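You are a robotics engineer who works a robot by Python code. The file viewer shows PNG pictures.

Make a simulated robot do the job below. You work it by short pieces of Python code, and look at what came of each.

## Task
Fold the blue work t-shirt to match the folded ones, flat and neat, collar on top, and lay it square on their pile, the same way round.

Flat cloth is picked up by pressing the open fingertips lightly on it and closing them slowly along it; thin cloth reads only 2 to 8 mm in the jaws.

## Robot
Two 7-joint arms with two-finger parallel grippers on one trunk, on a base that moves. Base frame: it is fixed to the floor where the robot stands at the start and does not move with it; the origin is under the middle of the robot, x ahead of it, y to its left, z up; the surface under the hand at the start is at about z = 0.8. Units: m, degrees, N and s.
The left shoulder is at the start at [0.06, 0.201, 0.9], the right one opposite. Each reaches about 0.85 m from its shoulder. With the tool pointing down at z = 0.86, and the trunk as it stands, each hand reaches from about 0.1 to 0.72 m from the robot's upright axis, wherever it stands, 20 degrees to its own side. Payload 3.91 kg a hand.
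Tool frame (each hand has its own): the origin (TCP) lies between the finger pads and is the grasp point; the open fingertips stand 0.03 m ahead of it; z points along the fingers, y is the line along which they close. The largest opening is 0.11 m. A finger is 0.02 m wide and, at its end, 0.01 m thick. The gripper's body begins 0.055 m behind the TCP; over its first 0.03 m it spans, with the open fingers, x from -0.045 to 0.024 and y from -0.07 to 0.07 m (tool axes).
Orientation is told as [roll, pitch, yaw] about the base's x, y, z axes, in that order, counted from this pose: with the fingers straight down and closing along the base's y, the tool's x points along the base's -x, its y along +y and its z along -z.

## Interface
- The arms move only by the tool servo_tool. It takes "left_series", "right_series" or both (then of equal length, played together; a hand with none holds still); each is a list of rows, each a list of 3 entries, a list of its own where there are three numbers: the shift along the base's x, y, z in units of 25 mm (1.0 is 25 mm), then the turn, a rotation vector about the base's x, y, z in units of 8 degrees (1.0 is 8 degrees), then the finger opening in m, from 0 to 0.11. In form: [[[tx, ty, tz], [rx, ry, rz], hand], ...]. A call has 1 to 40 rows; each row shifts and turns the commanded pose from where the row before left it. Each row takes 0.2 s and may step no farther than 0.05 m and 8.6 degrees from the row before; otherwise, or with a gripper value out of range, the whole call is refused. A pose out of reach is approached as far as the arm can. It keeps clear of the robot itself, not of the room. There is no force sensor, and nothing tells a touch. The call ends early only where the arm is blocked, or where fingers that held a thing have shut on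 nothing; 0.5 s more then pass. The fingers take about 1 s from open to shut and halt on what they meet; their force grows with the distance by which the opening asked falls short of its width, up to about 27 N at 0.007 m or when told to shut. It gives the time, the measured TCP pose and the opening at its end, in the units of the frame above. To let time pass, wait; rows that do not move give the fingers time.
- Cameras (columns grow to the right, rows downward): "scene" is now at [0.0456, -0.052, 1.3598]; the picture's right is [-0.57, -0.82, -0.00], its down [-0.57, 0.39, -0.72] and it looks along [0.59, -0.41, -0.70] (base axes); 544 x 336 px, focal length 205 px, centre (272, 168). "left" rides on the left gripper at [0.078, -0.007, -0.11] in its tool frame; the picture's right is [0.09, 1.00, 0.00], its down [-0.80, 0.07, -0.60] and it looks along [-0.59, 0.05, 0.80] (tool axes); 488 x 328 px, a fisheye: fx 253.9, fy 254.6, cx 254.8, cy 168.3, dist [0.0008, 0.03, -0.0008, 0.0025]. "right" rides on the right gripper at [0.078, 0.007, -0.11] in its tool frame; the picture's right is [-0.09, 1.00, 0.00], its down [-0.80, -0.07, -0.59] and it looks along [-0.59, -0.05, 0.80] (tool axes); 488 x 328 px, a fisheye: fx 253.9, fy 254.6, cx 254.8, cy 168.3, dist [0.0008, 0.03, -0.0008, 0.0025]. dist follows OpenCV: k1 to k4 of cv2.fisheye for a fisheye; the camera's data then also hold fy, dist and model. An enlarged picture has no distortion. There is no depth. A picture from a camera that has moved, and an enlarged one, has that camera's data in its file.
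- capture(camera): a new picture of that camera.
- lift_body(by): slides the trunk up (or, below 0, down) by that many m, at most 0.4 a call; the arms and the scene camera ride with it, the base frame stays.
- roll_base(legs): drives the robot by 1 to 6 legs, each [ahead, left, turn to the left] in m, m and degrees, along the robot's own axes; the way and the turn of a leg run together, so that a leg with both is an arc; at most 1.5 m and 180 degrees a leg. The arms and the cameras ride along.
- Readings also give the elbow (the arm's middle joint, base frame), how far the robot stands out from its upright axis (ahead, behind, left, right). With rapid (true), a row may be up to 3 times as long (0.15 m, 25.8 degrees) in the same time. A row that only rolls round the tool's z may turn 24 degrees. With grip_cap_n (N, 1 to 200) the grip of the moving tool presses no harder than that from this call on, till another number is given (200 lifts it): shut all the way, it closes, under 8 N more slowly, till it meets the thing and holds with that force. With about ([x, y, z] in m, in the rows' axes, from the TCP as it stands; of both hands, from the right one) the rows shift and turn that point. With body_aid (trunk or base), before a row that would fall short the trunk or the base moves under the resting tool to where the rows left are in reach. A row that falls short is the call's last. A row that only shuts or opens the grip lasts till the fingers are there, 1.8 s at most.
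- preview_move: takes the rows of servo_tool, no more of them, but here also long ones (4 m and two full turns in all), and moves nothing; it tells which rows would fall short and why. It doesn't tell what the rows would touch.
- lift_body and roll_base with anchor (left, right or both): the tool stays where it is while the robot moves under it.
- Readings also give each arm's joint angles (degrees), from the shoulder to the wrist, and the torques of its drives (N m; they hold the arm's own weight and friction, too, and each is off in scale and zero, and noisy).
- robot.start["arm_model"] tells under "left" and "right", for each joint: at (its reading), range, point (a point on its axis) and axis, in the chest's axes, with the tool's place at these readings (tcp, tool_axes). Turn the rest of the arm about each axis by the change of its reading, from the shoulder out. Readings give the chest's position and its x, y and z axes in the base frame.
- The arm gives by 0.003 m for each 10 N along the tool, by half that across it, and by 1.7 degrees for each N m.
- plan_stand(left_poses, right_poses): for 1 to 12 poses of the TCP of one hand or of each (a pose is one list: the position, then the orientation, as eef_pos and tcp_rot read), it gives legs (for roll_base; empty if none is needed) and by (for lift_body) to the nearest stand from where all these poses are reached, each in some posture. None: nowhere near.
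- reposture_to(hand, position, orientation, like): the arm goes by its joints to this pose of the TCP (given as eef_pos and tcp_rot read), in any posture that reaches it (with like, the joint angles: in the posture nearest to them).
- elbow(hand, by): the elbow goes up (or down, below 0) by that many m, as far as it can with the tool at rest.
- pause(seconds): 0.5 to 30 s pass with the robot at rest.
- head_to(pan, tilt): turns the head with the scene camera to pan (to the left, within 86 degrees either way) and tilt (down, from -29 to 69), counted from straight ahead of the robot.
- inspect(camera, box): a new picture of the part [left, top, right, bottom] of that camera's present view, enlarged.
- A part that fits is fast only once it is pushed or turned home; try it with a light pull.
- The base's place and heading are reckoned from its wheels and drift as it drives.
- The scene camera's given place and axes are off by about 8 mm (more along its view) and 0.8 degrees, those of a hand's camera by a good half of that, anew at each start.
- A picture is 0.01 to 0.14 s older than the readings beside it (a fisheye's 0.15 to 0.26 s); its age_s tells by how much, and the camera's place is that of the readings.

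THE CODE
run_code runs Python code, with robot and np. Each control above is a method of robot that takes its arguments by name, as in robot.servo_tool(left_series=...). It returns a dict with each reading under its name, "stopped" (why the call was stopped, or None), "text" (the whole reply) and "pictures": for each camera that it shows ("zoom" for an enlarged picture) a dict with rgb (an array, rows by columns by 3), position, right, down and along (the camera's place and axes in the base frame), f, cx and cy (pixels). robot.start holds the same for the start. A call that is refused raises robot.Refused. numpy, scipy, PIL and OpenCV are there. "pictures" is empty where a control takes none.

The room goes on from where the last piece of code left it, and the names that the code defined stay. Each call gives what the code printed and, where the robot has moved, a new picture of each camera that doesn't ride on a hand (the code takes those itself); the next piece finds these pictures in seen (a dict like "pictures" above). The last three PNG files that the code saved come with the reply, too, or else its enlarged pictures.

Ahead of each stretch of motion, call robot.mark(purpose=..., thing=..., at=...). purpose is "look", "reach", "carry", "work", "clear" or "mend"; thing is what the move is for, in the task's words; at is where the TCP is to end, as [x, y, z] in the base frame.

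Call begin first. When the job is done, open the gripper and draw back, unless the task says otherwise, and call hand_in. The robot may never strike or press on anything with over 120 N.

Request:
begin()

```text
The code runs in /workdir/runs/start0.
clock: 0.0
left_eef_pos: [0.3768, -0.0192, 1.1352]
left_tcp_rot: [0.0, 0.1, 0.0]
left_gripper_width: 0.1102
left_joint angles: [-49.2, 29.8, -1.3, 51.9, -13.7, 112.9, 44.3]
left_joint torques: [-3.78, -7.02, 2.21, -7.46, 0.13, -0.16, -0.08]
left_elbow: [0.17, 0.183, 1.219]
right_eef_pos: [0.346, -0.4164, 1.0485]
right_tcp_rot: [0.1, 0.0, 0.0]
right_gripper_width: 0.1102
right_joint angles: [13.7, -1.5, -1.9, 78.8, -19.4, 96.6, -18.9]
right_joint torques: [-1.74, -7.26, 2.29, -6.25, 0.01, 0.01, 0.03]
right_elbow: [0.051, -0.315, 1.218]
trunk travel left (down, up): [-0.344, 0.246]
robot x, y, heading: [-0.0001, 0.0006, -0.1]
stands out: [0.43, 0.29, 0.3, 0.49]
chest position: [0.0011, -0.0009, 0.9]
chest axes: [[1.0, 0.0, -0.0012], [0.0, 1.0, 0.001], [0.0012, -0.001, 1.0]]
head pan, tilt: [-34.5, 44.0]
at 0 s; pictures: scene
```

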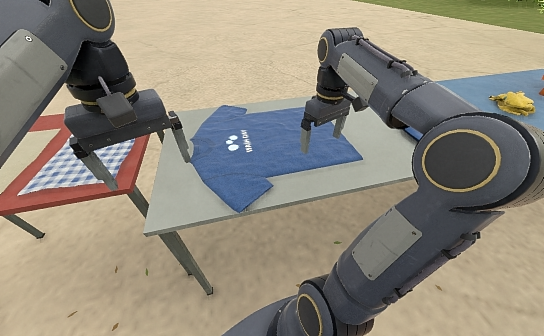

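```python
from PIL import Image
import json
print({k:v for k,v in robot.start.items() if k not in('pictures','text')})
P={}
for c in ['scene','left','right']:
    r=robot.capture(camera=c)
    p=r['pictures'][c]; P[c]=p
    print(c,{k:v for k,v in p.items() if k!='rgb'})
    Image.fromarray(p['rgb']).resize((p['rgb'].shape[1]*2,p['rgb'].shape[0]*2),Image.LANCZOS).save(c+'.png')
```

```text
{'stopped': None, 'clock': 0.0, 'left_eef_pos': [0.3768, -0.0192, 1.1352], 'left_tcp_rot': [0.0, 0.1, 0.0], 'left_gripper_width': 0.1102, 'left_joint angles': [-49.2, 29.8, -1.3, 51.9, -13.7, 112.9, 44.3], 'left_joint torques': [-3.78, -7.02, 2.21, -7.46, 0.13, -0.16, -0.08], 'left_elbow': [0.17, 0.183, 1.219], 'right_eef_pos': [0.346, -0.4164, 1.0485], 'right_tcp_rot': [0.1, 0.0, 0.0], 'right_gripper_width': 0.1102, 'right_joint angles': [13.7, -1.5, -1.9, 78.8, -19.4, 96.6, -18.9], 'right_joint torques': [-1.74, -7.26, 2.29, -6.25, 0.01, 0.01, 0.03], 'right_elbow': [0.051, -0.315, 1.218], 'trunk travel left (down, up)': [-0.344, 0.246], 'robot x, y, heading': [-0.0001, 0.0006, -0.1], 'stands out': [0.43, 0.29, 0.3, 0.49], 'chest position': [0.0011, -0.0009, 0.9], 'chest axes': [[1.0, 0.0, -0.0012], [0.0, 1.0, 0.001], [0.0012, -0.001, 1.0]], 'head pan, tilt': [-34.5, 44.0], 'arm_model': {'left': {'at': [-49.22, 29.78, -1.28, 51.88, -13.73, 112.89, 44.28], 'range': [[-129.0, 129.0], [-84.0, 118.0], [-147.0, 147.0], [2.0, 152.0], [-164.0, 164.0], [-115.0, 115.0], [-172.0, 172.0]], 'point': [[0.0591, 0.1469, -0.151], [0.0589, 0.2023, 0.0001], [0.0917, 0.1967, 0.0959], [0.1681, 0.1838, 0.3194], [0.2339, 0.1196, 0.3584], [0.3737, -0.0168, 0.4413], [0.3738, -0.0169, 0.3713]], 'axis': [[-0.0012, 0.3438, 0.9391], [0.7575, 0.6133, -0.2236], [-0.3232, 0.0548, -0.9448], [0.7447, 0.6308, -0.2182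], [-0.659, 0.6428, -0.3907], [0.6982, 0.7159, 0.0002], [-0.0015, 0.0011, 1.0]], 'slides': [False, False, False, False, False, False, False], 'tcp': [0.374, -0.017, 0.2363], 'tool_axes': [[-1.0, 0.0, -0.0015], [0.0, 1.0, -0.0011], [0.0015, -0.0011, -1.0]]}, 'right': {'at': [13.66, -1.51, -1.93, 78.85, -19.39, 96.63, -18.88], 'range': [[-129.0, 129.0], [-84.0, 118.0], [-147.0, 147.0], [2.0, 152.0], [-164.0, 164.0], [-115.0, 115.0], [-172.0, 172.0]], 'point': [[0.0591, -0.1455, -0.1507], [0.0589, -0.2005, 0.0005], [0.0562, -0.2346, 0.096], [0.0498, -0.3141, 0.3187], [0.1436, -0.3462, 0.3304], [0.343, -0.4145, 0.3553], [0.3431, -0.4144, 0.2853]], 'axis': [[0.0012, 0.342, -0.9397], [0.2358, 0.9131, 0.3326], [-0.0268, -0.336, 0.9415], [0.2684, 0.9048, 0.3306], [0.9396, -0.3216, 0.1174], [0.3237, 0.9462, 0.001], [0.0022, 0.0003, -1.0]], 'slides': [False, False, False, False, False, False, False], 'tcp': [0.3434, -0.4144, 0.1503], 'tool_axes': [[-1.0, 0.0001, -0.0022], [0.0001, 1.0, 0.0003], [0.0022, 0.0003, -1.0]]}}}
scene {'position': array([ 0.0456, -0.052 ,  1.3598]), 'right': array([-5.658e-01, -8.246e-01, -1.000e-04]), 'down': array([-0.5732,  0.3934, -0.7188]), 'along': array([ 0.5927, -0.4066, -0.6952]), 'f': 204.9, 'cx': 272.0, 'cy': 168.0, 'age_s': 0.03}
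left {'position': array([ 0.2994, -0.0267,  1.2448]), 'right': array([-0.0881,  0.9961,  0.0016]), 'down': array([0.8021, 0.07  , 0.5932]), 'along': array([ 0.5907,  0.0535, -0.8051]), 'f': 253.9, 'cx': 254.8, 'cy': 168.3, 'fy': 254.6, 'dist': array([ 0.0008,  0.03  , -0.0008,  0.0025]), 'model': 'fisheye', 'age_s': 0.226}
right {'position': array([ 0.2678, -0.4098,  1.1592]), 'right': array([0.088 , 0.9961, 0.0028]), 'down': array([ 0.8016, -0.0726,  0.5935]), 'along': array([ 0.5913, -0.05  , -0.8049]), 'f': 253.9, 'cx': 254.8, 'cy': 168.3, 'fy': 254.6, 'dist': array([ 0.0008,  0.03  , -0.0008,  0.0025]), 'model': 'fisheye', 'age_s': 0.19}
at 0 s; pictures: scene.png, left.png, right.png
```

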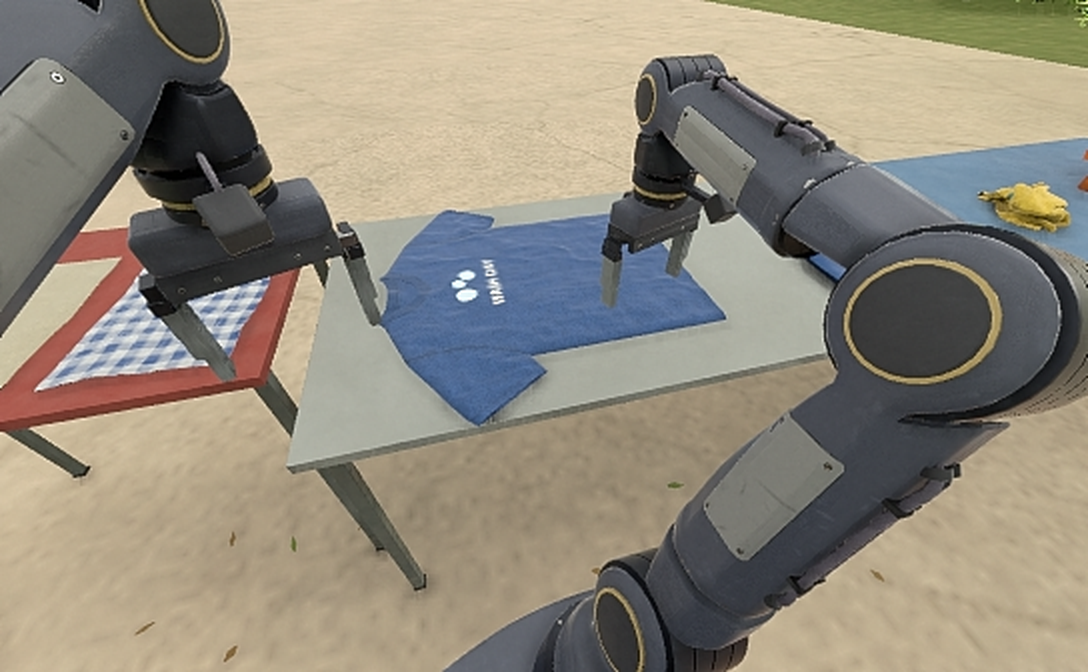

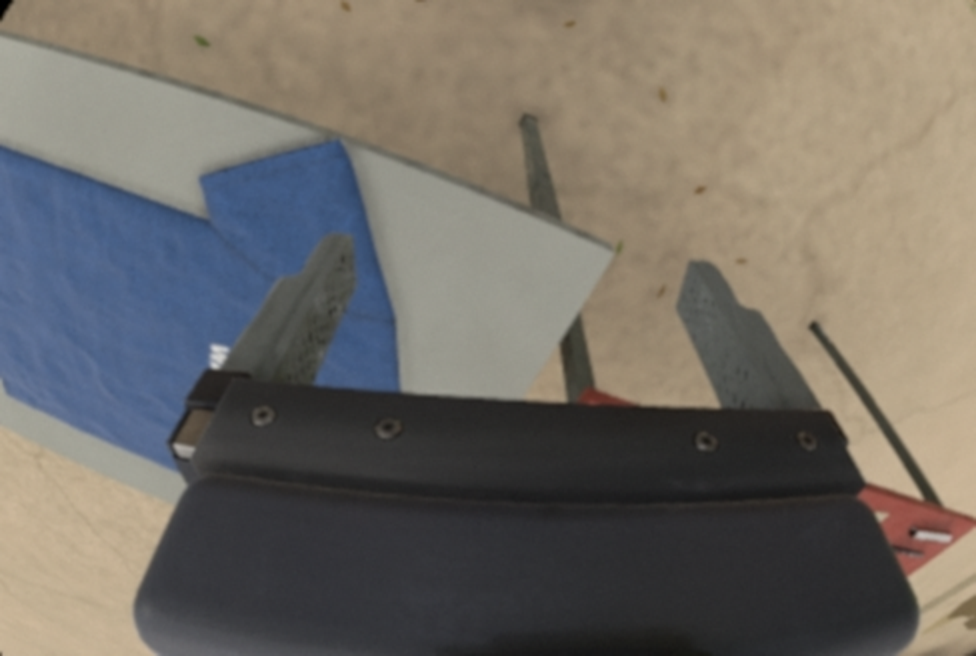

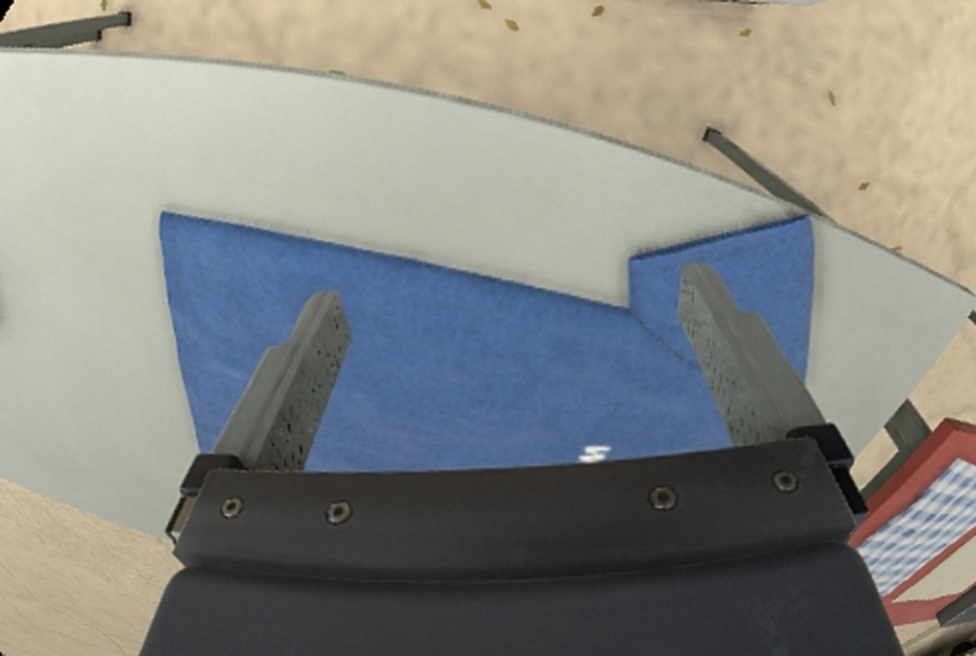

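```python
import cv2
def proj(p,X):
    X=np.asarray(X,float); d=X-np.asarray(p['position'])
    x=d@np.asarray(p['right']); y=d@np.asarray(p['down']); z=d@np.asarray(p['along'])
    if p.get('model')=='fisheye':
        r=np.hypot(x,y); th=np.arctan2(r,z); k=p['dist']
        td=th*(1+k[0]*th**2+k[1]*th**4+k[2]*th**6+k[3]*th**8)
        s=td/np.maximum(r,1e-9)
        return np.stack([p['cx']+p['f']*x*s,p['cy']+p['fy']*y*s],-1)
    z=np.where(z>1e-3,z,1e-6)
    return np.stack([p['cx']+p['f']*x/z,p['cy']+p['f']*y/z],-1)
def ray(p,u,v):
    if p.get('model')=='fisheye':
        a=(u-p['cx'])/p['f']; b=(v-p['cy'])/p['fy']; td=np.hypot(a,b); th=td; k=p['dist']
        for i in range(30):
            th=td/(1+k[0]*th**2+k[1]*th**4+k[2]*th**6+k[3]*th**8)
        s=np.tan(th)/max(td,1e-9); a*=s;b*=s
    else:
        a=(u-p['cx'])/p['f']; b=(v-p['cy'])/p['f']
    d=a*np.asarray(p['right'])+b*np.asarray(p['down'])+np.asarray(p['along'])
    return d/np.linalg.norm(d)
def bp(p,u,v,z=0.8):
    d=ray(p,u,v); o=np.asarray(p['position']); return o+d*(z-o[2])/d[2]
def tri(obs):
    A=np.zeros((3,3));b=np.zeros(3)
    for p,u,v in obs:
        d=ray(p,u,v);M=np.eye(3)-np.outer(d,d);A+=M;b+=M@np.asarray(p['position'])
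    X=np.linalg.solve(A,b)
    return X,[np.round(proj(p,X)-[u,v],1) for p,u,v in obs]
def ortho(p,x0,x1,y0,y1,z=0.8,res=0.0015,name=None,grid=0.1):
    # up = +x, left = +y
    xs=np.arange(x1,x0,-res); ys=np.arange(y1,y0,-res)
    X=np.stack([np.repeat(xs[:,None],len(ys),1),np.repeat(ys[None],len(xs),0),np.full((len(xs),len(ys)),z)],-1)
    uv=proj(p,X).astype(np.float32)
    im=cv2.remap(np.ascontiguousarray(p['rgb']),uv[...,0],uv[...,1],cv2.INTER_CUBIC)
    raw=im.copy()
    if grid:
        ov=im.copy()
        for x in np.arange(np.ceil(x0/grid)*grid,x1,grid):
            r=int(round((x1-x)/res)); cv2.line(ov,(0,r),(im.shape[1],r),(255,255,0),1); cv2.putText(im,'%.2f'%x,(2,r-2),0,0.4,(255,0,0),1);cv2.putText(ov,'%.2f'%x,(2,r-2),0,0.4,(255,0,0),1)
        for y in np.arange(np.ceil(y0/grid)*grid,y1,grid):
            c=int(round((y1-y)/res)); cv2.line(ov,(c,0),(c,im.shape[0]),(255,255,0),1); cv2.putText(im,'%.2f'%y,(c+2,12),0,0.4,(255,0,0),1);cv2.putText(ov,'%.2f'%y,(c+2,12),0,0.4,(255,0,0),1)
        im=cv2.addWeighted(im,0.7,ov,0.3,0)
    if name: Image.fromarray(im).save(name)
    return raw
print(tri([(P['scene'],724/2,319/2),(P['right'],161/2,212/2)]))
print(tri([(P['scene'],546/2,371/2),(P['right'],629/2,259/2),(P['left'],200/2,177/2)]))
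print(tri([(P['scene'],478/2,425/2),(P['right'],808/2,215/2),(P['left'],340/2,140/2)]))
print(tri([(P['scene'],288/2,466/2),(P['left'],615/2,249/2)]))
ortho(P['scene'],-0.1,1.1,-1.5,0.3,name='o1.png',res=0.0018);
ortho(P['right'],-0.1,1.1,-1.5,0.3,name='o2.png',res=0.0018);
z=robot.inspect(camera='scene',box=[370,90,480,170])['pictures']['zoom']
Image.fromarray(z['rgb']).save('z.png')
```

```text
(array([ 0.38247283, -0.76568916,  0.75287348]), [array([-0.6,  0. ]), array([-1. , -0.5])])
(array([ 0.45630409, -0.33074265,  0.79640669]), [array([-1.7, -1.1]), array([-1.4, -4.6]), array([-0.9,  0.4])])
(array([ 0.42072786, -0.17303435,  0.79879484]), [array([-1.8, -0.9]), array([-1. , -4.2]), array([-1.4,  0.7])])
(array([0.50794059, 0.0925292 , 0.80275853]), [array([-1.5,  0.4]), array([-1.8, -0.6])])
at 0 s; pictures: o1.png, o2.png, z.png
```

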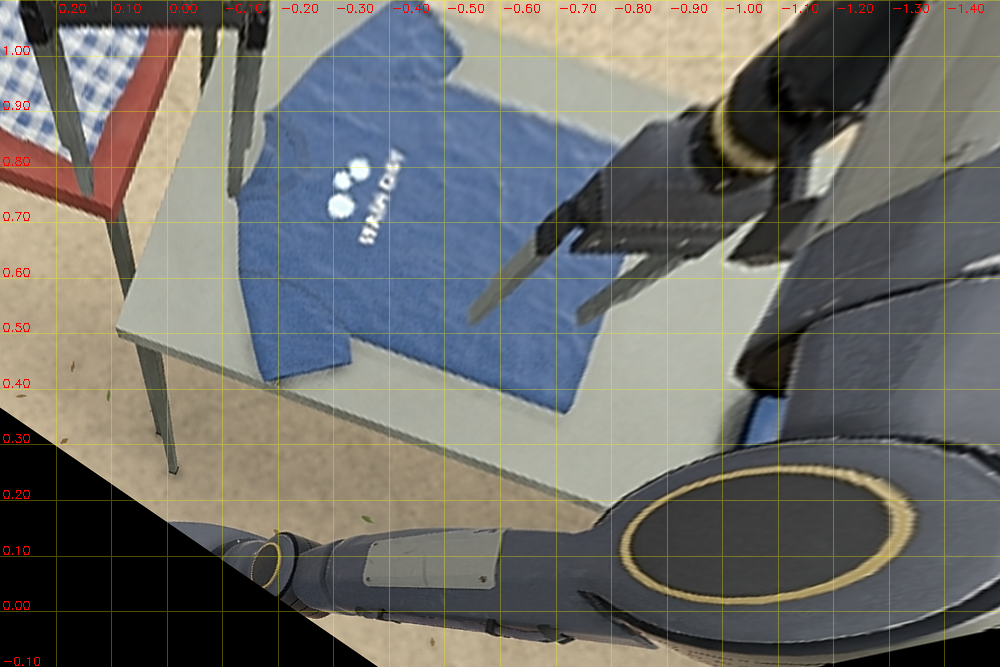

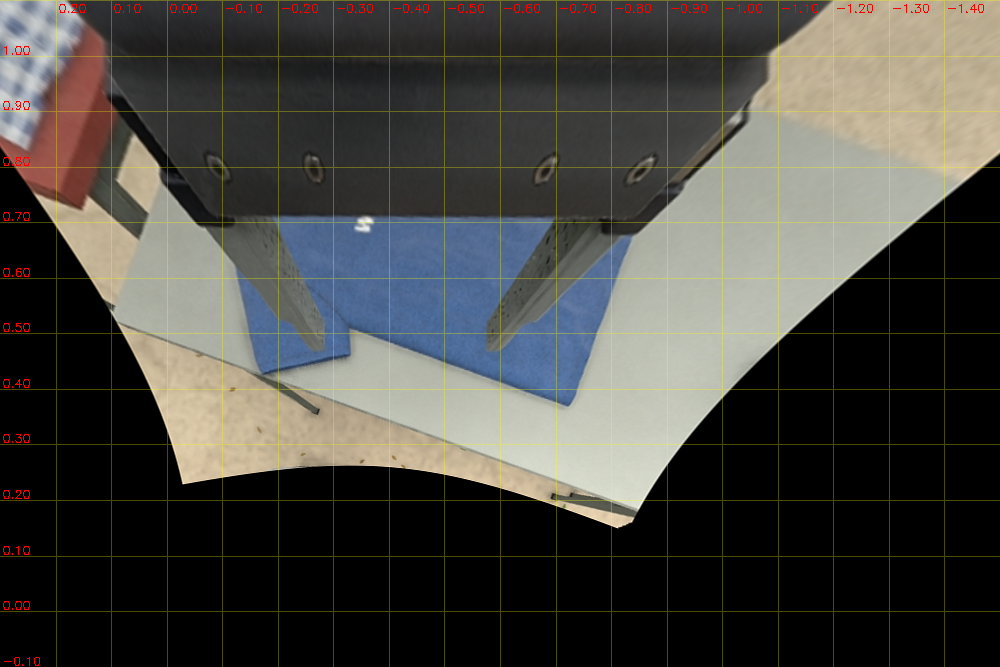

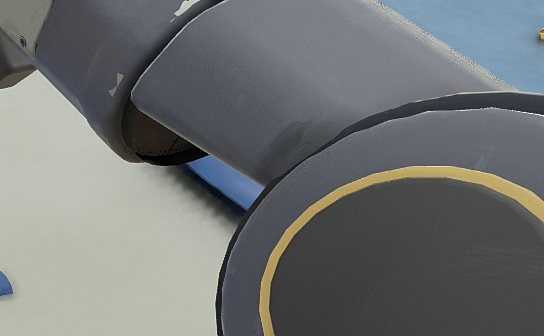

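```python
z=robot.inspect(camera='scene',box=[175,95,305,220])['pictures']['zoom']
Image.fromarray(z['rgb']).resize((z['rgb'].shape[1]*2,z['rgb'].shape[0]*2),Image.LANCZOS).save('z.png')
print({k:v for k,v in z.items() if k!='rgb'},z['rgb'].shape)
z1=z
z=robot.inspect(camera='scene',box=[180,115,270,171])['pictures']['zoom']
Image.fromarray(z['rgb']).resize((z['rgb'].shape[1]*2,z['rgb'].shape[0]*2),Image.LANCZOS).save('z2.png')
ortho(z1,0.35,1.15,-0.7,0.0,name='o1.png',res=0.001);
```

```text
{'position': array([ 0.0456, -0.052 ,  1.3598]), 'right': array([-5.658e-01, -8.246e-01, -1.000e-04]), 'down': array([-0.5732,  0.3934, -0.7188]), 'along': array([ 0.5927, -0.4066, -0.6952]), 'f': 550.9, 'cx': 358.0, 'cy': 196.2, 'age_s': 0.03} (336, 544, 3)
at 0 s; pictures: z.png, z2.png, o1.png
```

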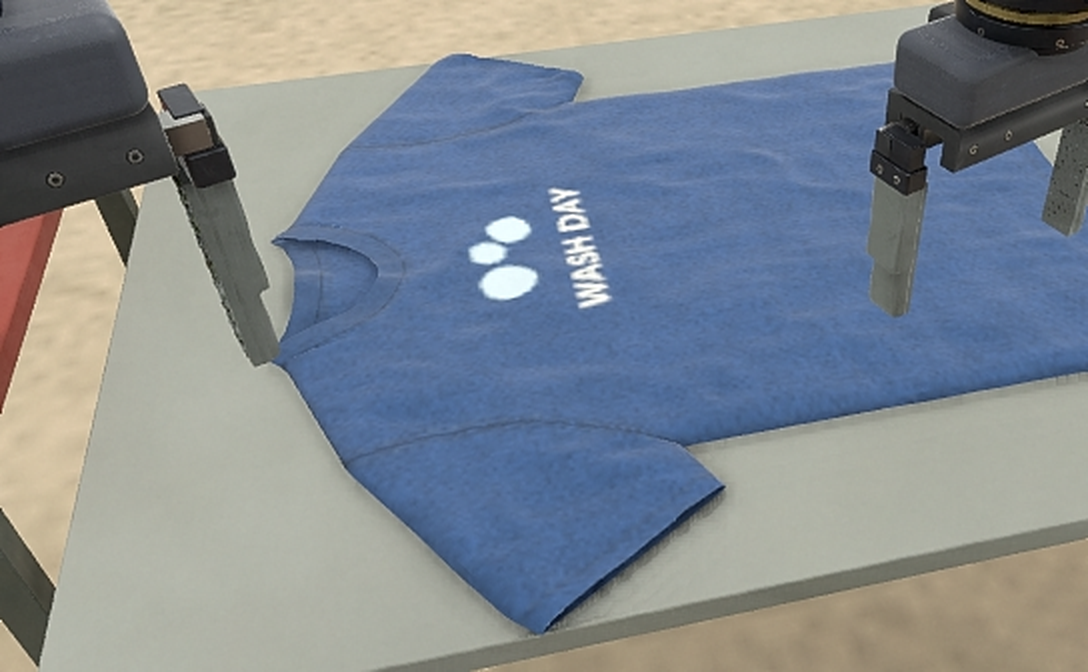

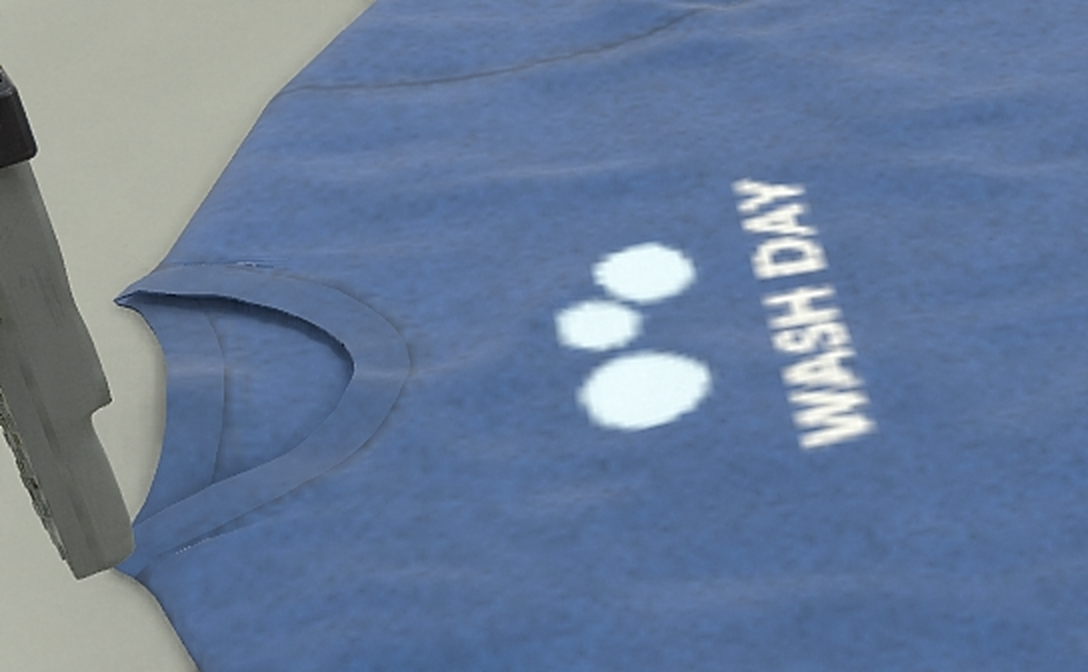

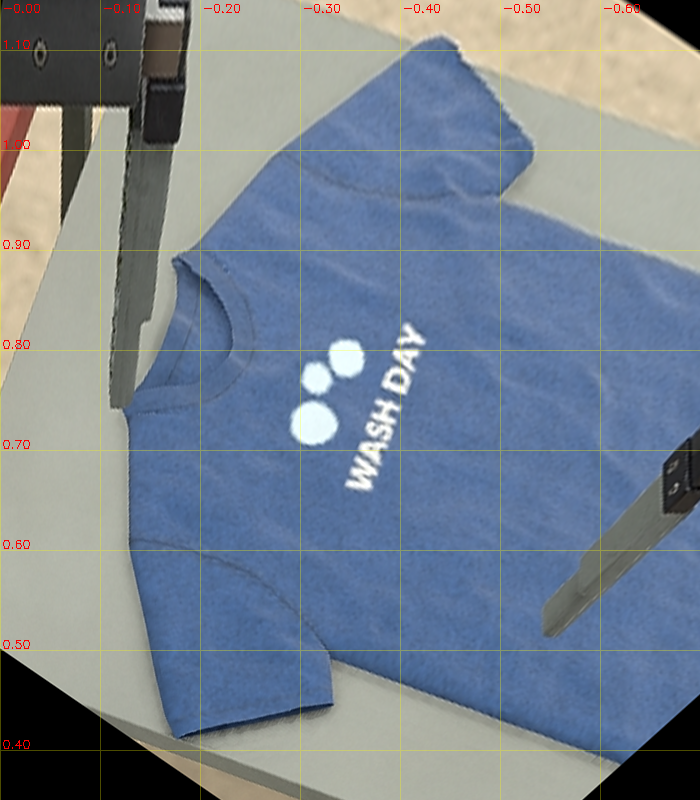

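```python
s=P['scene']
for uv in [(288/2,466/2),(826/2,353/2),(350/2,222/2),(625/2,195/2)]:
    print(uv,bp(s,*uv))
a=bp(s,288/2,466/2);b=bp(s,826/2,353/2)
print(np.degrees(np.arctan2(*(a-b)[:2])))
r_=P['right']
a=bp(r_,974/2,293/2);b=bp(r_,10/2,50/2);print(a,b,np.degrees(np.arctan2(*(a-b)[:2])))
th=np.radians(-19.8); U=np.array([np.cos(th),np.sin(th),0]);V=np.array([-np.sin(th),np.cos(th),0])
im=cv2.resize(s['rgb'],None,fx=2,fy=2)
for (u0,v0,col) in [(0.12,-0.2,(255,0,0)),(0.12,-0.4,(0,255,0)),(0.12,-0.6,(255,0,255))]:
    pts=np.array([[u-u0,v-v0,0.83] for u,v in [(0.6,-0.92),(0.95,-0.92),(0.95,-1.22),(0.6,-1.22)]])
    cv2.polylines(im,[(proj(s,pts)*2).astype(np.int32)],True,col,2)
Image.fromarray(im).save('a.png')
for z in [0.05,0.15,0.3]: print(bp(r_,760/2,3/2,z))
```

```text
(144.0, 233.0) [0.50907808 0.0894846  0.8       ]
(413.0, 176.5) [ 0.18423739 -0.79140374  0.8       ]
(175.0, 111.0) [ 1.19868295 -0.19406663  0.8       ]
(312.5, 97.5) [ 0.89309074 -0.93305984  0.8       ]
20.24220309899234
[0.51832967 0.08813147 0.8       ] [ 0.18767985 -0.83440302  0.8       ] 19.718420447813482
[0.24679979 0.13511203 0.05      ]
[0.24869306 0.08598545 0.15      ]
[0.25153298 0.01229558 0.3       ]
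at 0 s; pictures: a.png
```

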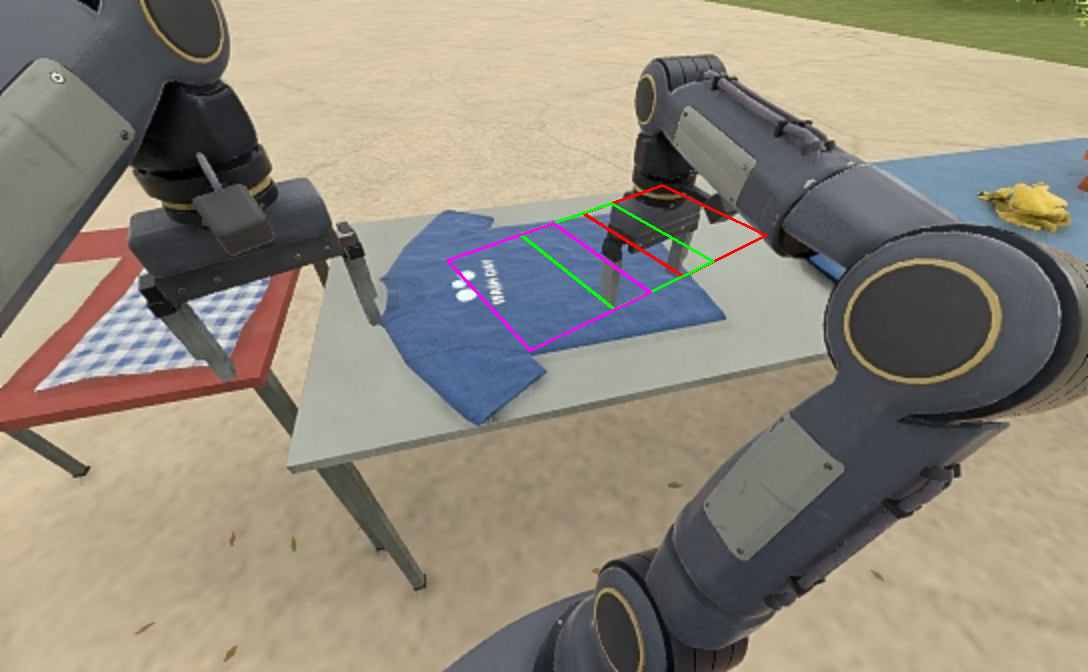

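```python
TH=np.radians(-19.9); U=np.array([np.cos(TH),np.sin(TH),0]);V=np.array([-np.sin(TH),np.cos(TH),0]);Z=np.array([0,0,1.])
def W(u,v,z=0.8): return u*U+v*V+z*Z
def T(X): X=np.asarray(X); return np.array([X@U,X@V,X[2]])
def leg_to(cur,u,v,hd=-19.9):
    tgt=W(u,v)[:2]; d=tgt-np.array(cur[:2]); dth=np.radians(hd-cur[2]); a=np.radians(cur[2])+dth/2
    R=np.array([[np.cos(a),np.sin(a)],[-np.sin(a),np.cos(a)]]); l=R@d/np.sinc(dth/2/np.pi)
    return [float(l[0]),float(l[1]),float(np.degrees(dth))]
lg=leg_to(robot.start['robot x, y, heading'],0.19,-0.22);print(lg)
robot.mark(purpose='reach',thing='blue work t-shirt',at=list(map(float,W(0.19+0.346,-0.22-0.416,1.05))))
r=robot.roll_base(legs=[lg]);print(r['text'])
```

```text
[0.15029578462856147, -0.2512122494258492, -19.799999999999997]
clock: 2.4
left_eef_pos: [0.4507, -0.4227, 1.1351]
left_tcp_rot: [0.1, 0.1, -20.3]
left_gripper_width: 0.1102
left_joint angles: [-49.2, 29.8, -1.3, 51.8, -13.7, 113.0, 44.3]
left_joint torques: [-3.92, -6.98, 2.38, -7.55, 0.12, -0.15, -0.03]
left_elbow: [0.326, -0.162, 1.219]
right_eef_pos: [0.2844, -0.7848, 1.0481]
right_tcp_rot: [0.2, 0.1, -20.3]
right_gripper_width: 0.1102
right_joint angles: [13.7, -1.4, -2.0, 78.8, -19.3, 96.7, -18.9]
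right_joint torques: [-1.58, -7.2, 2.16, -6.45, 0.01, 0.05, 0.04]
right_elbow: [0.043, -0.588, 1.218]
trunk travel left (down, up): [-0.344, 0.246]
robot x, y, heading: [0.1026, -0.2761, -20.3]
stands out: [0.43, 0.29, 0.3, 0.49]
chest position: [0.1045, -0.2754, 0.9]
chest axes: [[0.9381, -0.3463, -0.0013], [0.3463, 0.9381, 0.0011], [0.0009, -0.0015, 1.0]]
head pan, tilt: [-34.5, 44.0]
at 2 s; pictures: scene
```

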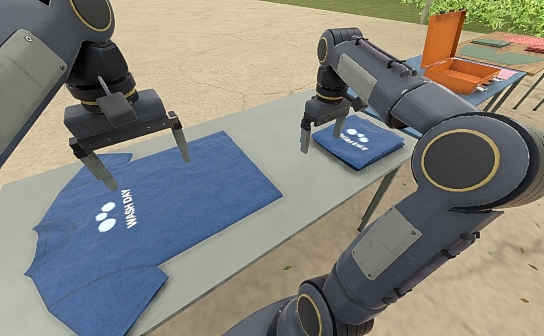

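```python
def orthoT(p,u0,u1,v0,v1,z=0.8,res=0.0015,name=None,grid=0.1):
    q=dict(p)
    for k in ['position','right','down','along']: q[k]=T(p[k])
    return ortho(q,u0,u1,v0,v1,z,res,name,grid)
def bpT(p,u,v,z=0.8): return np.round(T(bp(p,u,v,z)),4)
def save(p,name,k=2): Image.fromarray(p['rgb']).resize((p['rgb'].shape[1]*k,p['rgb'].shape[0]*k),Image.LANCZOS).save(name)
def zoom(cam,box): return robot.inspect(camera=cam,box=box)['pictures']['zoom']
def cap(cam): return robot.capture(camera=cam)['pictures'][cam]
S1=seen['scene']
zp=zoom('scene',[305,105,415,173]);save(zp,'zp.png')
orthoT(zp,0.45,1.05,-1.35,-0.75,z=0.84,res=0.0008,name='o2.png',grid=0.05);
orthoT(S1,0.35,1.3,-1.4,0.35,res=0.0016,name='o1.png');
```

```text
at 2 s; pictures: zp.png, o2.png, o1.png
```

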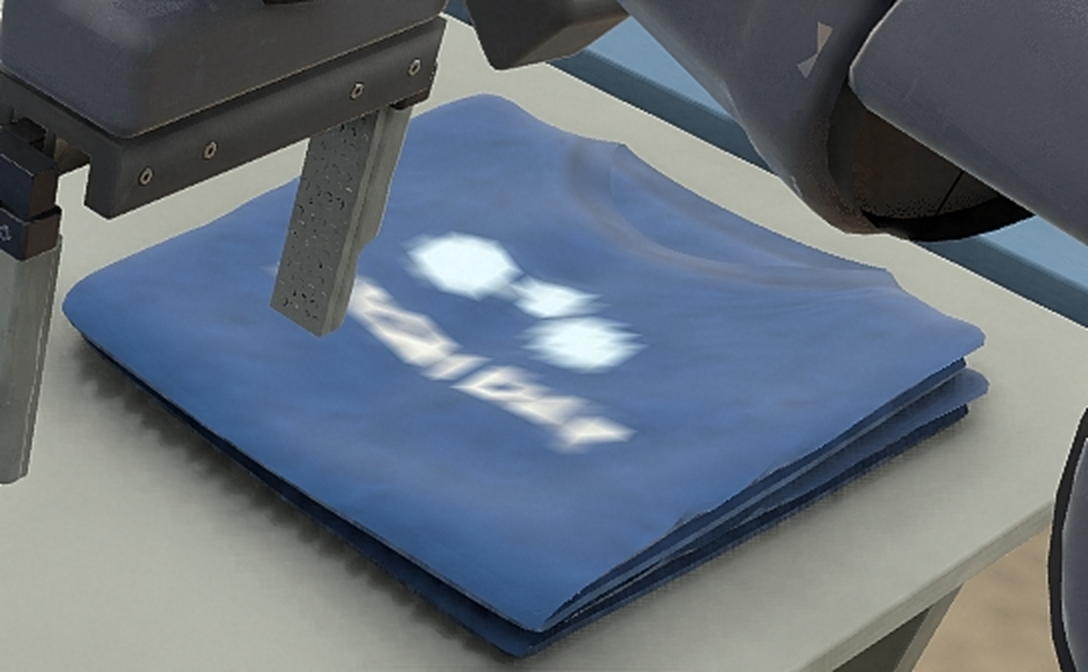

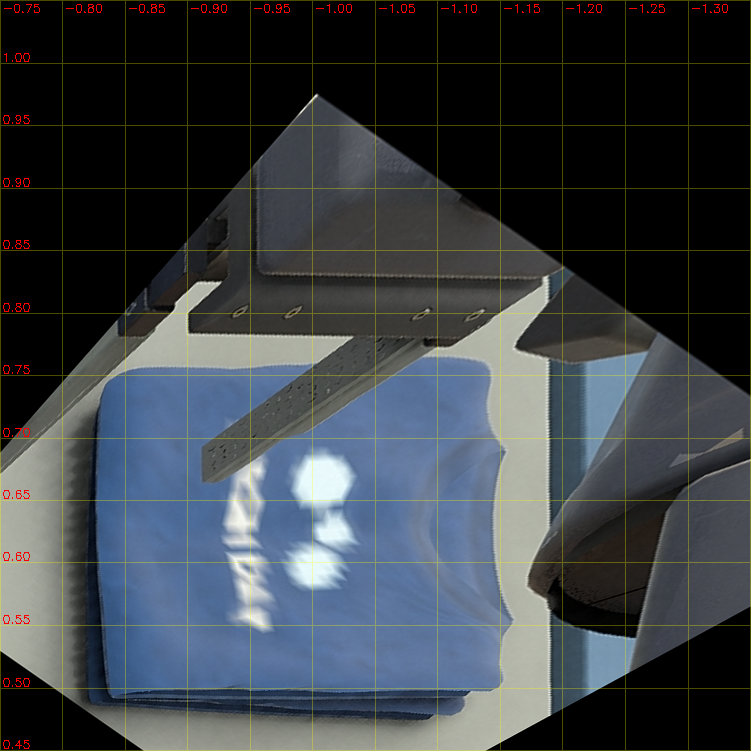

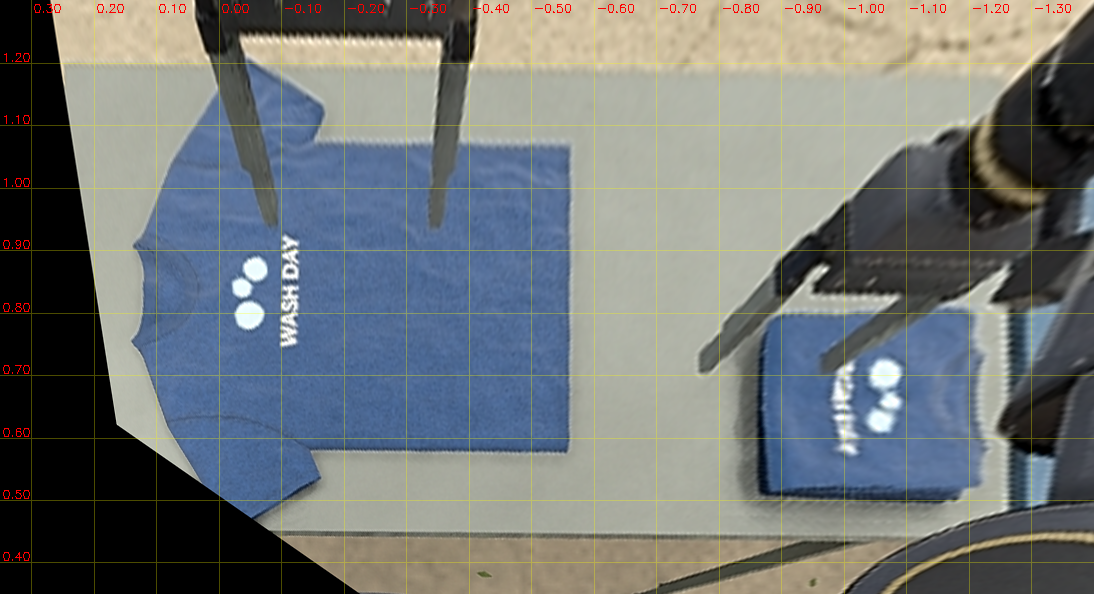

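```python
from scipy.spatial.transform import Rotation as Ro, Slerp
from scipy.optimize import least_squares
AM=robot.start['arm_model']
def fk(h,q):
    m=AM[h]; R=np.eye(3); t=np.zeros(3); pts=[]
    for i in range(7):
        p=np.array(m['point'][i]); a=np.array(m['axis'][i]);a=a/np.linalg.norm(a)
        pts.append(R@p+t)
        Ri=Ro.from_rotvec(a*np.radians(q[i]-m['at'][i])).as_matrix()
        t=R@(p-Ri@p)+t; R=R@Ri
    return R@np.array(m['tcp'])+t, R@np.array(m['tool_axes']).T, pts
R0=np.diag([-1.,1,-1])
def Rt(yaw=0,tu=0,tv=0):
    # table-frame tool orientation: yaw about z, then lean (fingers toward +u by tu, toward +v by tv)
    return Ro.from_euler('x',tv,degrees=True).as_matrix()@Ro.from_euler('y',-tu,degrees=True).as_matrix()@Ro.from_euler('z',yaw,degrees=True).as_matrix()@R0
def ik(h,p,R,q0):
    rg=np.array(AM[h]['range'])
    def f(q):
        a,B,_=fk(h,q); return np.r_[(a-p)*1000,Ro.from_matrix(B@R.T).as_rotvec()*200,(q-q0)*0.01]
    s=least_squares(f,np.clip(q0,rg[:,0]+1.1,rg[:,1]-1.1),bounds=(rg[:,0]+1,rg[:,1]-1))
    return s.x,np.linalg.norm(s.fun[:6])
for cz in [1.0,1.1,1.14]:
    print('chest',cz); q=np.array([-10,10,0,80,-15,95,-90.])
    for (u,z,tu) in [(0.69,0.83,0),(0.72,1.1,0),(0.66,1.36,25),(0.5,1.37,25),(0.45,1.33,20),(0.45,1.25,10),(0.6,1.1,0),(0.87,0.85,0),(0.9,0.85,10)]:
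        q,e=ik('left',np.array([u-0.19,0.32,z-cz]),Rt(-90,tu),q);print((u,z,tu),np.round(q),round(e,1))
za=zoom('scene',[10,160,200,336]);save(za,'za.png')
zb=zoom('scene',[170,115,310,230]);save(zb,'zb.png')
```

```text
chest 1.0
(0.69, 0.83, 0) [  8.  38.  -7.  91. -20.  49. -90.] 0.0
(0.72, 1.1, 0) [ -2.  28.  -4.  56. -18.  94. -94.] 0.0
(0.66, 1.36, 25) [ -23.   24.  -36.   18.   -1.  114. -102.] 2.5
(0.5, 1.37, 25) [ 22.  -7.  35.  49. -22. 114. -93.] 0.1
(0.45, 1.33, 20) [ 20. -18.  23.  64. -14. 112. -98.] 0.0
(0.45, 1.25, 10) [ 21. -20.  19.  81. -13. 107. -99.] 0.0
(0.6, 1.1, 0) [ 18.   7.  19.  85. -22.  89. -88.] 0.0
(0.87, 0.85, 0) [ 11.  70.  12.  25. -31.  84. -94.] 0.0
(0.9, 0.85, 10) [ 12.  68.  12.  29. -31.  72. -93.] 0.0
chest 1.1
(0.69, 0.83, 0) [ 11.  50.  -8.  90. -22.  37. -89.] 0.0
(0.72, 1.1, 0) [  2.  30.  -5.  72. -18.  77. -92.] 0.0
(0.66, 1.36, 25) [ -6.   7.   1.  60. -22.  89. -91.] 0.0
(0.5, 1.37, 25) [ -7. -18.   5.  80. -22.  96. -89.] 0.0
(0.45, 1.33, 20) [ -7. -26.   3.  91. -21.  97. -89.] 0.0
(0.45, 1.25, 10) [ -6. -24.  -1. 103. -21.  92. -90.] 0.0
(0.6, 1.1, 0) [  2.  10.  -6.  99. -20.  70. -90.] 0.0
(0.87, 0.85, 0) [ 11.  78.  -3.  26. -18.  73. -97.] 0.0
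(0.9, 0.85, 10) [ 11.  76.  -2.  30. -18.  61. -96.] 0.0
chest 1.14
(0.69, 0.83, 0) [ 12.  56.  -9.  88. -22.  33. -89.] 0.0
(0.72, 1.1, 0) [  3.  32.  -5.  76. -18.  71. -92.] 0.0
(0.66, 1.36, 25) [ -4.   4.   1.  70. -21.  81. -91.] 0.0
(0.5, 1.37, 25) [ -5. -21.   3.  89. -20.  88. -90.] 0.0
(0.45, 1.33, 20) [ -4. -29.   2.  99. -20.  90. -91.] 0.0
(0.45, 1.25, 10) [ -3. -25.  -2. 110. -21.  85. -91.] 0.0
(0.6, 1.1, 0) [  4.  13.  -6. 103. -21.  63. -90.] 0.0
(0.87, 0.85, 0) [ 12.  83.  -3.  22. -18.  71. -97.] 0.0
(0.9, 0.85, 10) [ 13.  81.  -2.  26. -18.  59. -97.] 0.0
at 2 s; pictures: za.png, zb.png
```

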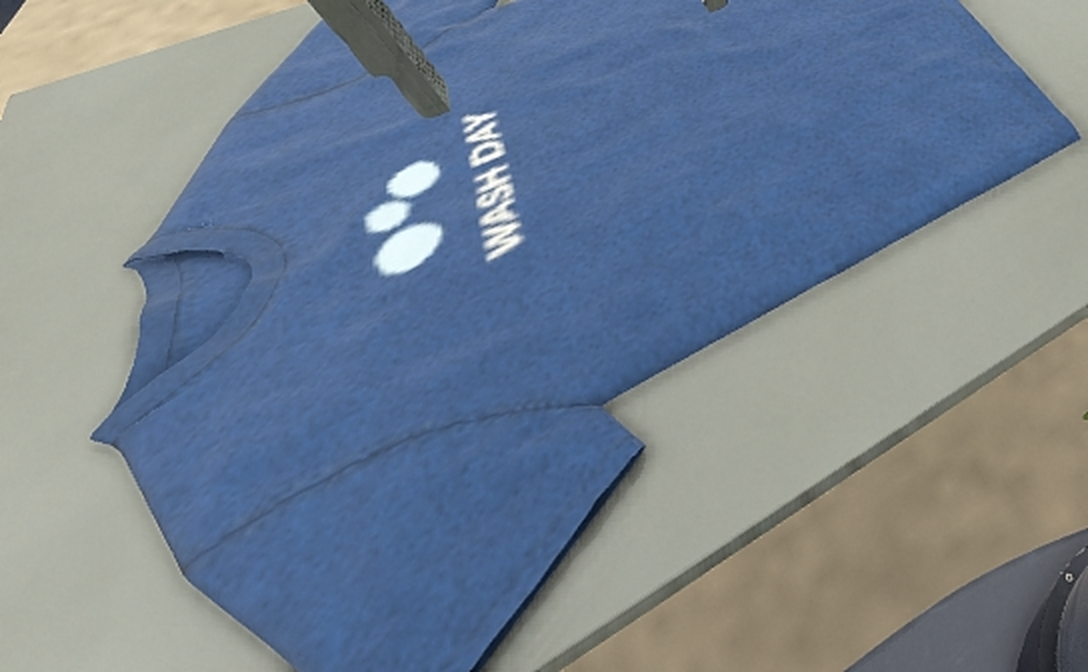

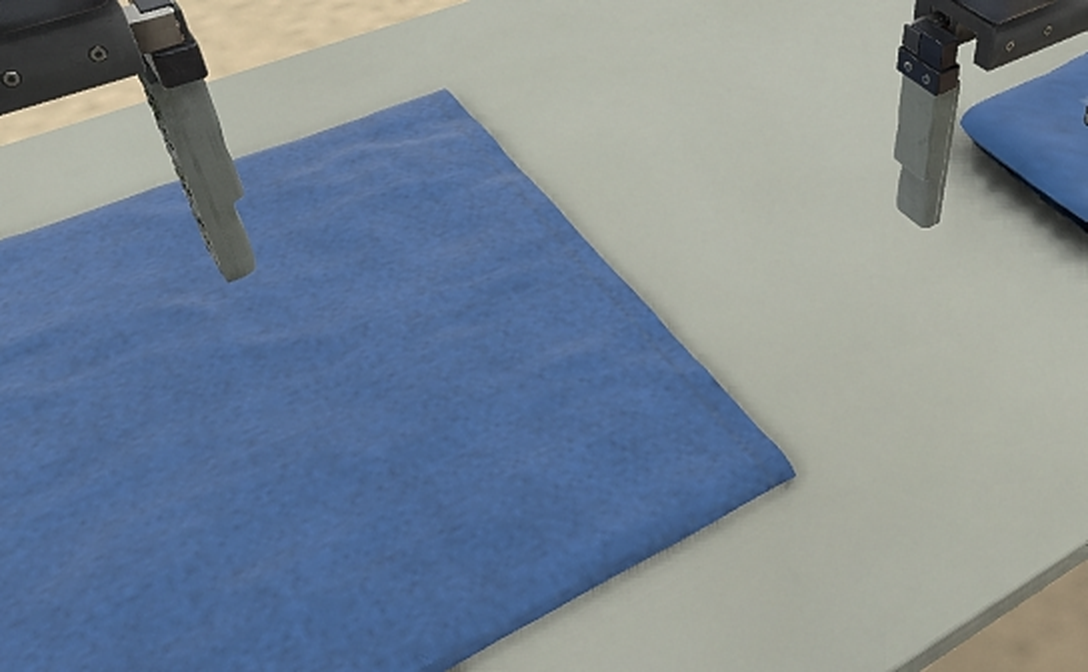

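```python
L1=cap('left');R1=cap('right')
for n,p,uv in [('collar near',za,(91,438)),('collar far',za,(123,264)),('shoulder near',za,(187,578)),('armpit near',za,(606,404)),('cuff low near',za,(645,446)),('hem near',za,(1080,139)),('hem near',zb,(796,475)),('hem far',zb,(446,89)),('shoulder far',za,(236,115))]:
    print(n,bpT(p,uv[0]/2,uv[1]/2,0.803))
orthoT(L1,0.35,1.0,-0.8,0.35,res=0.0011,name='o1.png');
orthoT(R1,0.35,1.0,-1.3,-0.15,res=0.0011,name='o2.png');
save(R1,'r.png')
```

```text
collar near [0.7487 0.1369 0.803 ]
collar far [0.9021 0.1346 0.803 ]
shoulder near [0.6137 0.0789 0.803 ]
armpit near [ 0.5759 -0.1498  0.803 ]
cuff low near [ 0.5331 -0.1644  0.803 ]
hem near [ 0.573  -0.5541  0.803 ]
hem near [ 0.5728 -0.5552  0.803 ]
hem far [ 1.0584 -0.5598  0.803 ]
shoulder far [1.039  0.0672 0.803 ]
at 2 s; pictures: o1.png, o2.png, r.png
```

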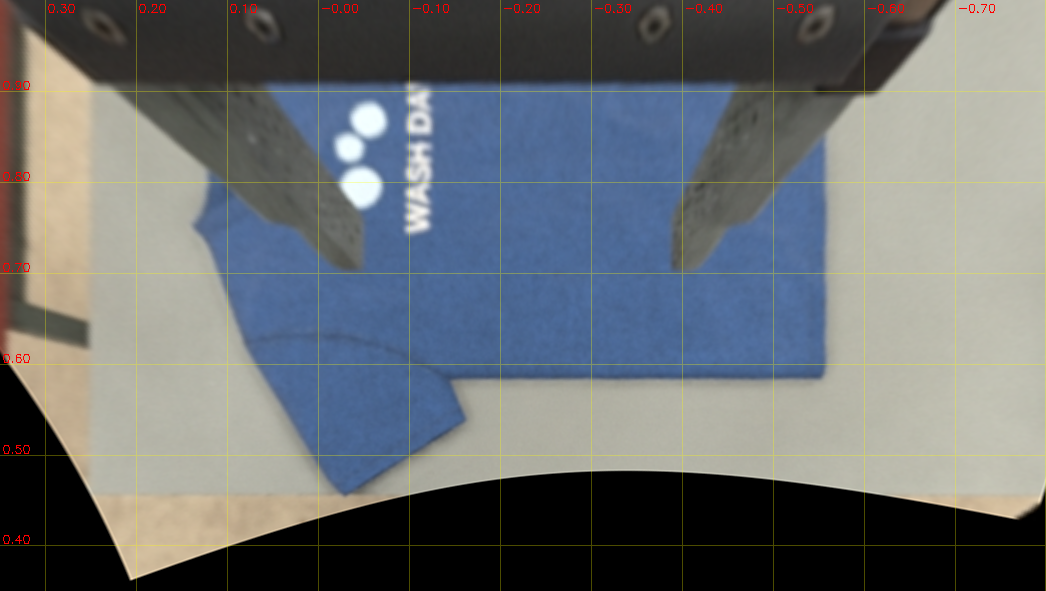

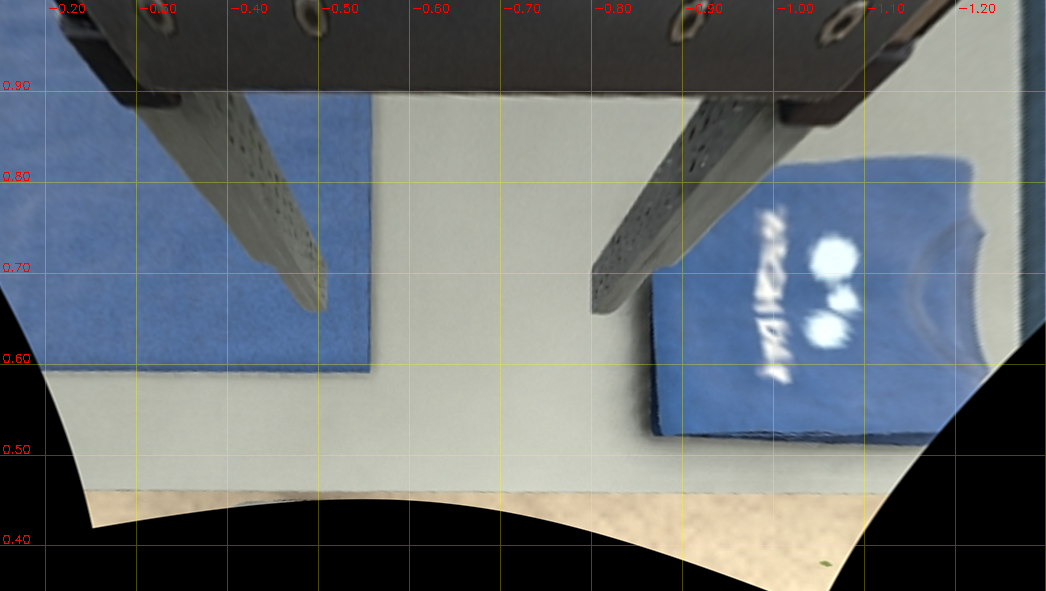

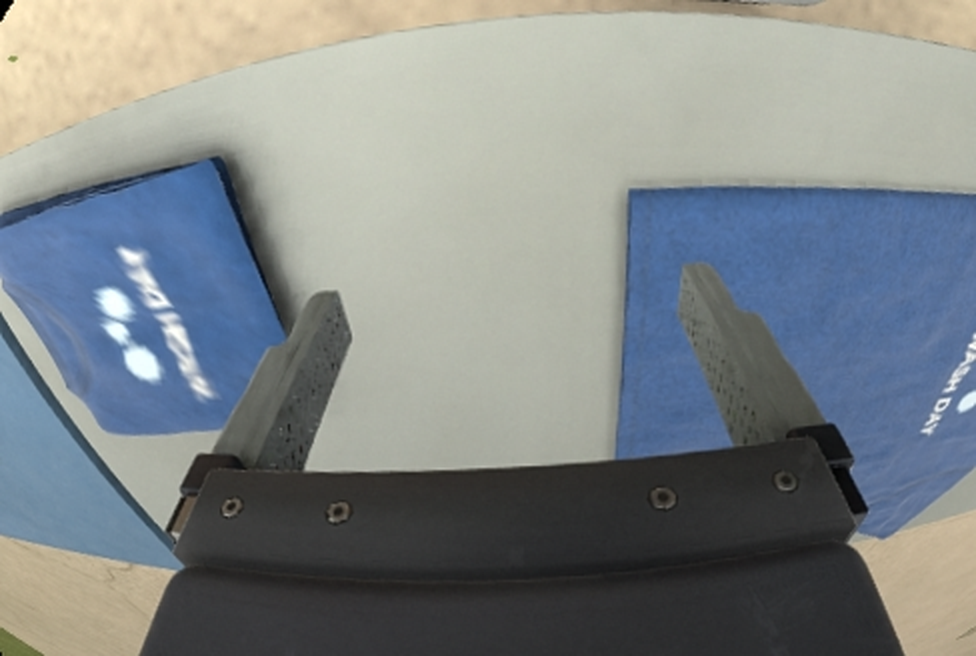

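```python
RT=Ro.from_euler('z',TH).as_matrix()   # table -> base
last=r
def pose(h,rr=None):
    rr=rr or last
    p=T(rr[h+'_eef_pos']); R=RT.T@Ro.from_euler('xyz',rr[h+'_tcp_rot'],degrees=True).as_matrix()@R0
    return p,R
CMD={}
def sync():
    for h in('left','right'):
        p,R=pose(h); CMD[h]=[p,R,CMD[h][2] if h in CMD else last[h+'_gripper_width']]
def rows_from(h,samples):
    p,R,g=CMD[h]; rows=[]
    for (p2,R2,g2) in samples:
        d=RT@(np.asarray(p2)-p); w=RT@Ro.from_matrix(R2@R.T).as_rotvec()
        rows.append([list(map(float,d/0.025)),list(map(float,np.degrees(w)/8)),float(min(0.11,max(0,g2)))])
        p,R=np.asarray(p2,float),R2
    return rows
from scipy.interpolate import PchipInterpolator
def path(h,wps,n,ease=True,ts=None):
    # wps: list of (pos,R,g); smooth curve through them
    P_=np.array([CMD[h][0]]+[np.asarray(w[0],float) for w in wps]); Rs=[CMD[h][1]]+[w[1] for w in wps]; G=[CMD[h][2]]+[w[2] for w in wps]
    if ts is None:
        d=[max(np.linalg.norm(P_[i+1]-P_[i]),Ro.from_matrix(Rs[i+1]@Rs[i].T).magnitude()*0.33,1e-4) for i in range(len(wps))]
        ts=np.r_[0,np.cumsum(d)]/np.sum(d)
    t=np.arange(1,n+1)/n
    if ease:
        vv=np.minimum(1,np.minimum(np.arange(1,n+1),np.arange(n,0,-1))/3.); t=np.cumsum(vv)/vv.sum()
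    t=np.clip(t,0,1)
    pp=PchipInterpolator(ts,P_)(t); RR=Slerp(ts,Ro.from_matrix(np.array(Rs)))(t).as_matrix(); gg=np.interp(t,ts,G)
    return list(zip(pp,RR,gg))
def show(rr=None):
    rr=rr or last
    for h in('left','right'):
        p,R=pose(h,rr); print(h,np.round(p,4),'cmd',np.round(CMD[h][0],4),'rot err %.1f'%np.degrees(Ro.from_matrix(R@CMD[h][1].T).magnitude()),'w',rr[h+'_gripper_width'],'q',rr[h+'_joint angles'],'tq',rr[h+'_joint torques'])
    print('stopped',rr['stopped'],'clock',rr['clock'],'base',rr['robot x, y, heading'],'chest',rr['chest position'])
def chk(rows):
    return round(max(np.linalg.norm(x[0]) for x in rows)*0.025,4),round(max(np.linalg.norm(x[1]) for x in rows)*8,2)
def go(left=None,right=None,preview=False,quiet=False,**kw):
    global last
    a={}
    if left: a['left_series']=rows_from('left',left)
    if right: a['right_series']=rows_from('right',right)
    if preview:
        print({k:chk(v) for k,v in a.items()}); print(robot.preview_move(**a)['text']); return
    last=robot.servo_tool(**a,**kw)
    if left: CMD['left']=[np.asarray(left[-1][0],float),left[-1][1],left[-1][2]]
    if right: CMD['right']=[np.asarray(right[-1][0],float),right[-1][1],right[-1][2]]
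    if not quiet: show()
    if last['stopped']: print(last['text'])
    return last
def mark(purpose,thing,at): robot.mark(purpose=purpose,thing=thing,at=[float(x) for x in W(*at)])
SH='blue work t-shirt'
mark('reach',SH,(0.693,0.09,0.9))
last=robot.lift_body(by=0.18,anchor='both'); sync(); show()
last=robot.head_to(pan=0,tilt=56); sync()
RL=Rt(-90);RR_=Rt(90)
pl=path('left',[((0.693,0.09,0.91),RL,0.05)],14); pr=path('right',[((0.693,-0.539,0.91),RR_,0.05)],14)
go(pl,pr,preview=True)
```

```text
left [ 0.5677 -0.2441  1.1345] cmd [ 0.5677 -0.2441  1.1345] rot err 0.0 w 0.1102 q [-44.8, 26.5, -2.4, 89.0, -13.8, 78.8, 47.0] tq [-4.18, -7.51, 2.9, -7.89, 0.15, -0.23, -0.04]
right [ 0.5345 -0.6407  1.0474] cmd [ 0.5345 -0.6407  1.0474] rot err 0.0 w 0.1102 q [20.4, 4.0, -6.4, 105.0, -19.4, 63.2, -19.1] tq [-2.29, -9.21, 1.94, -5.92, 0.06, 0.15, 0.03]
stopped None clock 5.7 base [0.1026, -0.2761, -20.3] chest [0.1047, -0.2756, 1.0802]
{'left_series': (np.float64(0.0352), np.float64(7.48)), 'right_series': (np.float64(0.0195), np.float64(7.53))}
every row is in reach
at 7 s; pictures: scene
```

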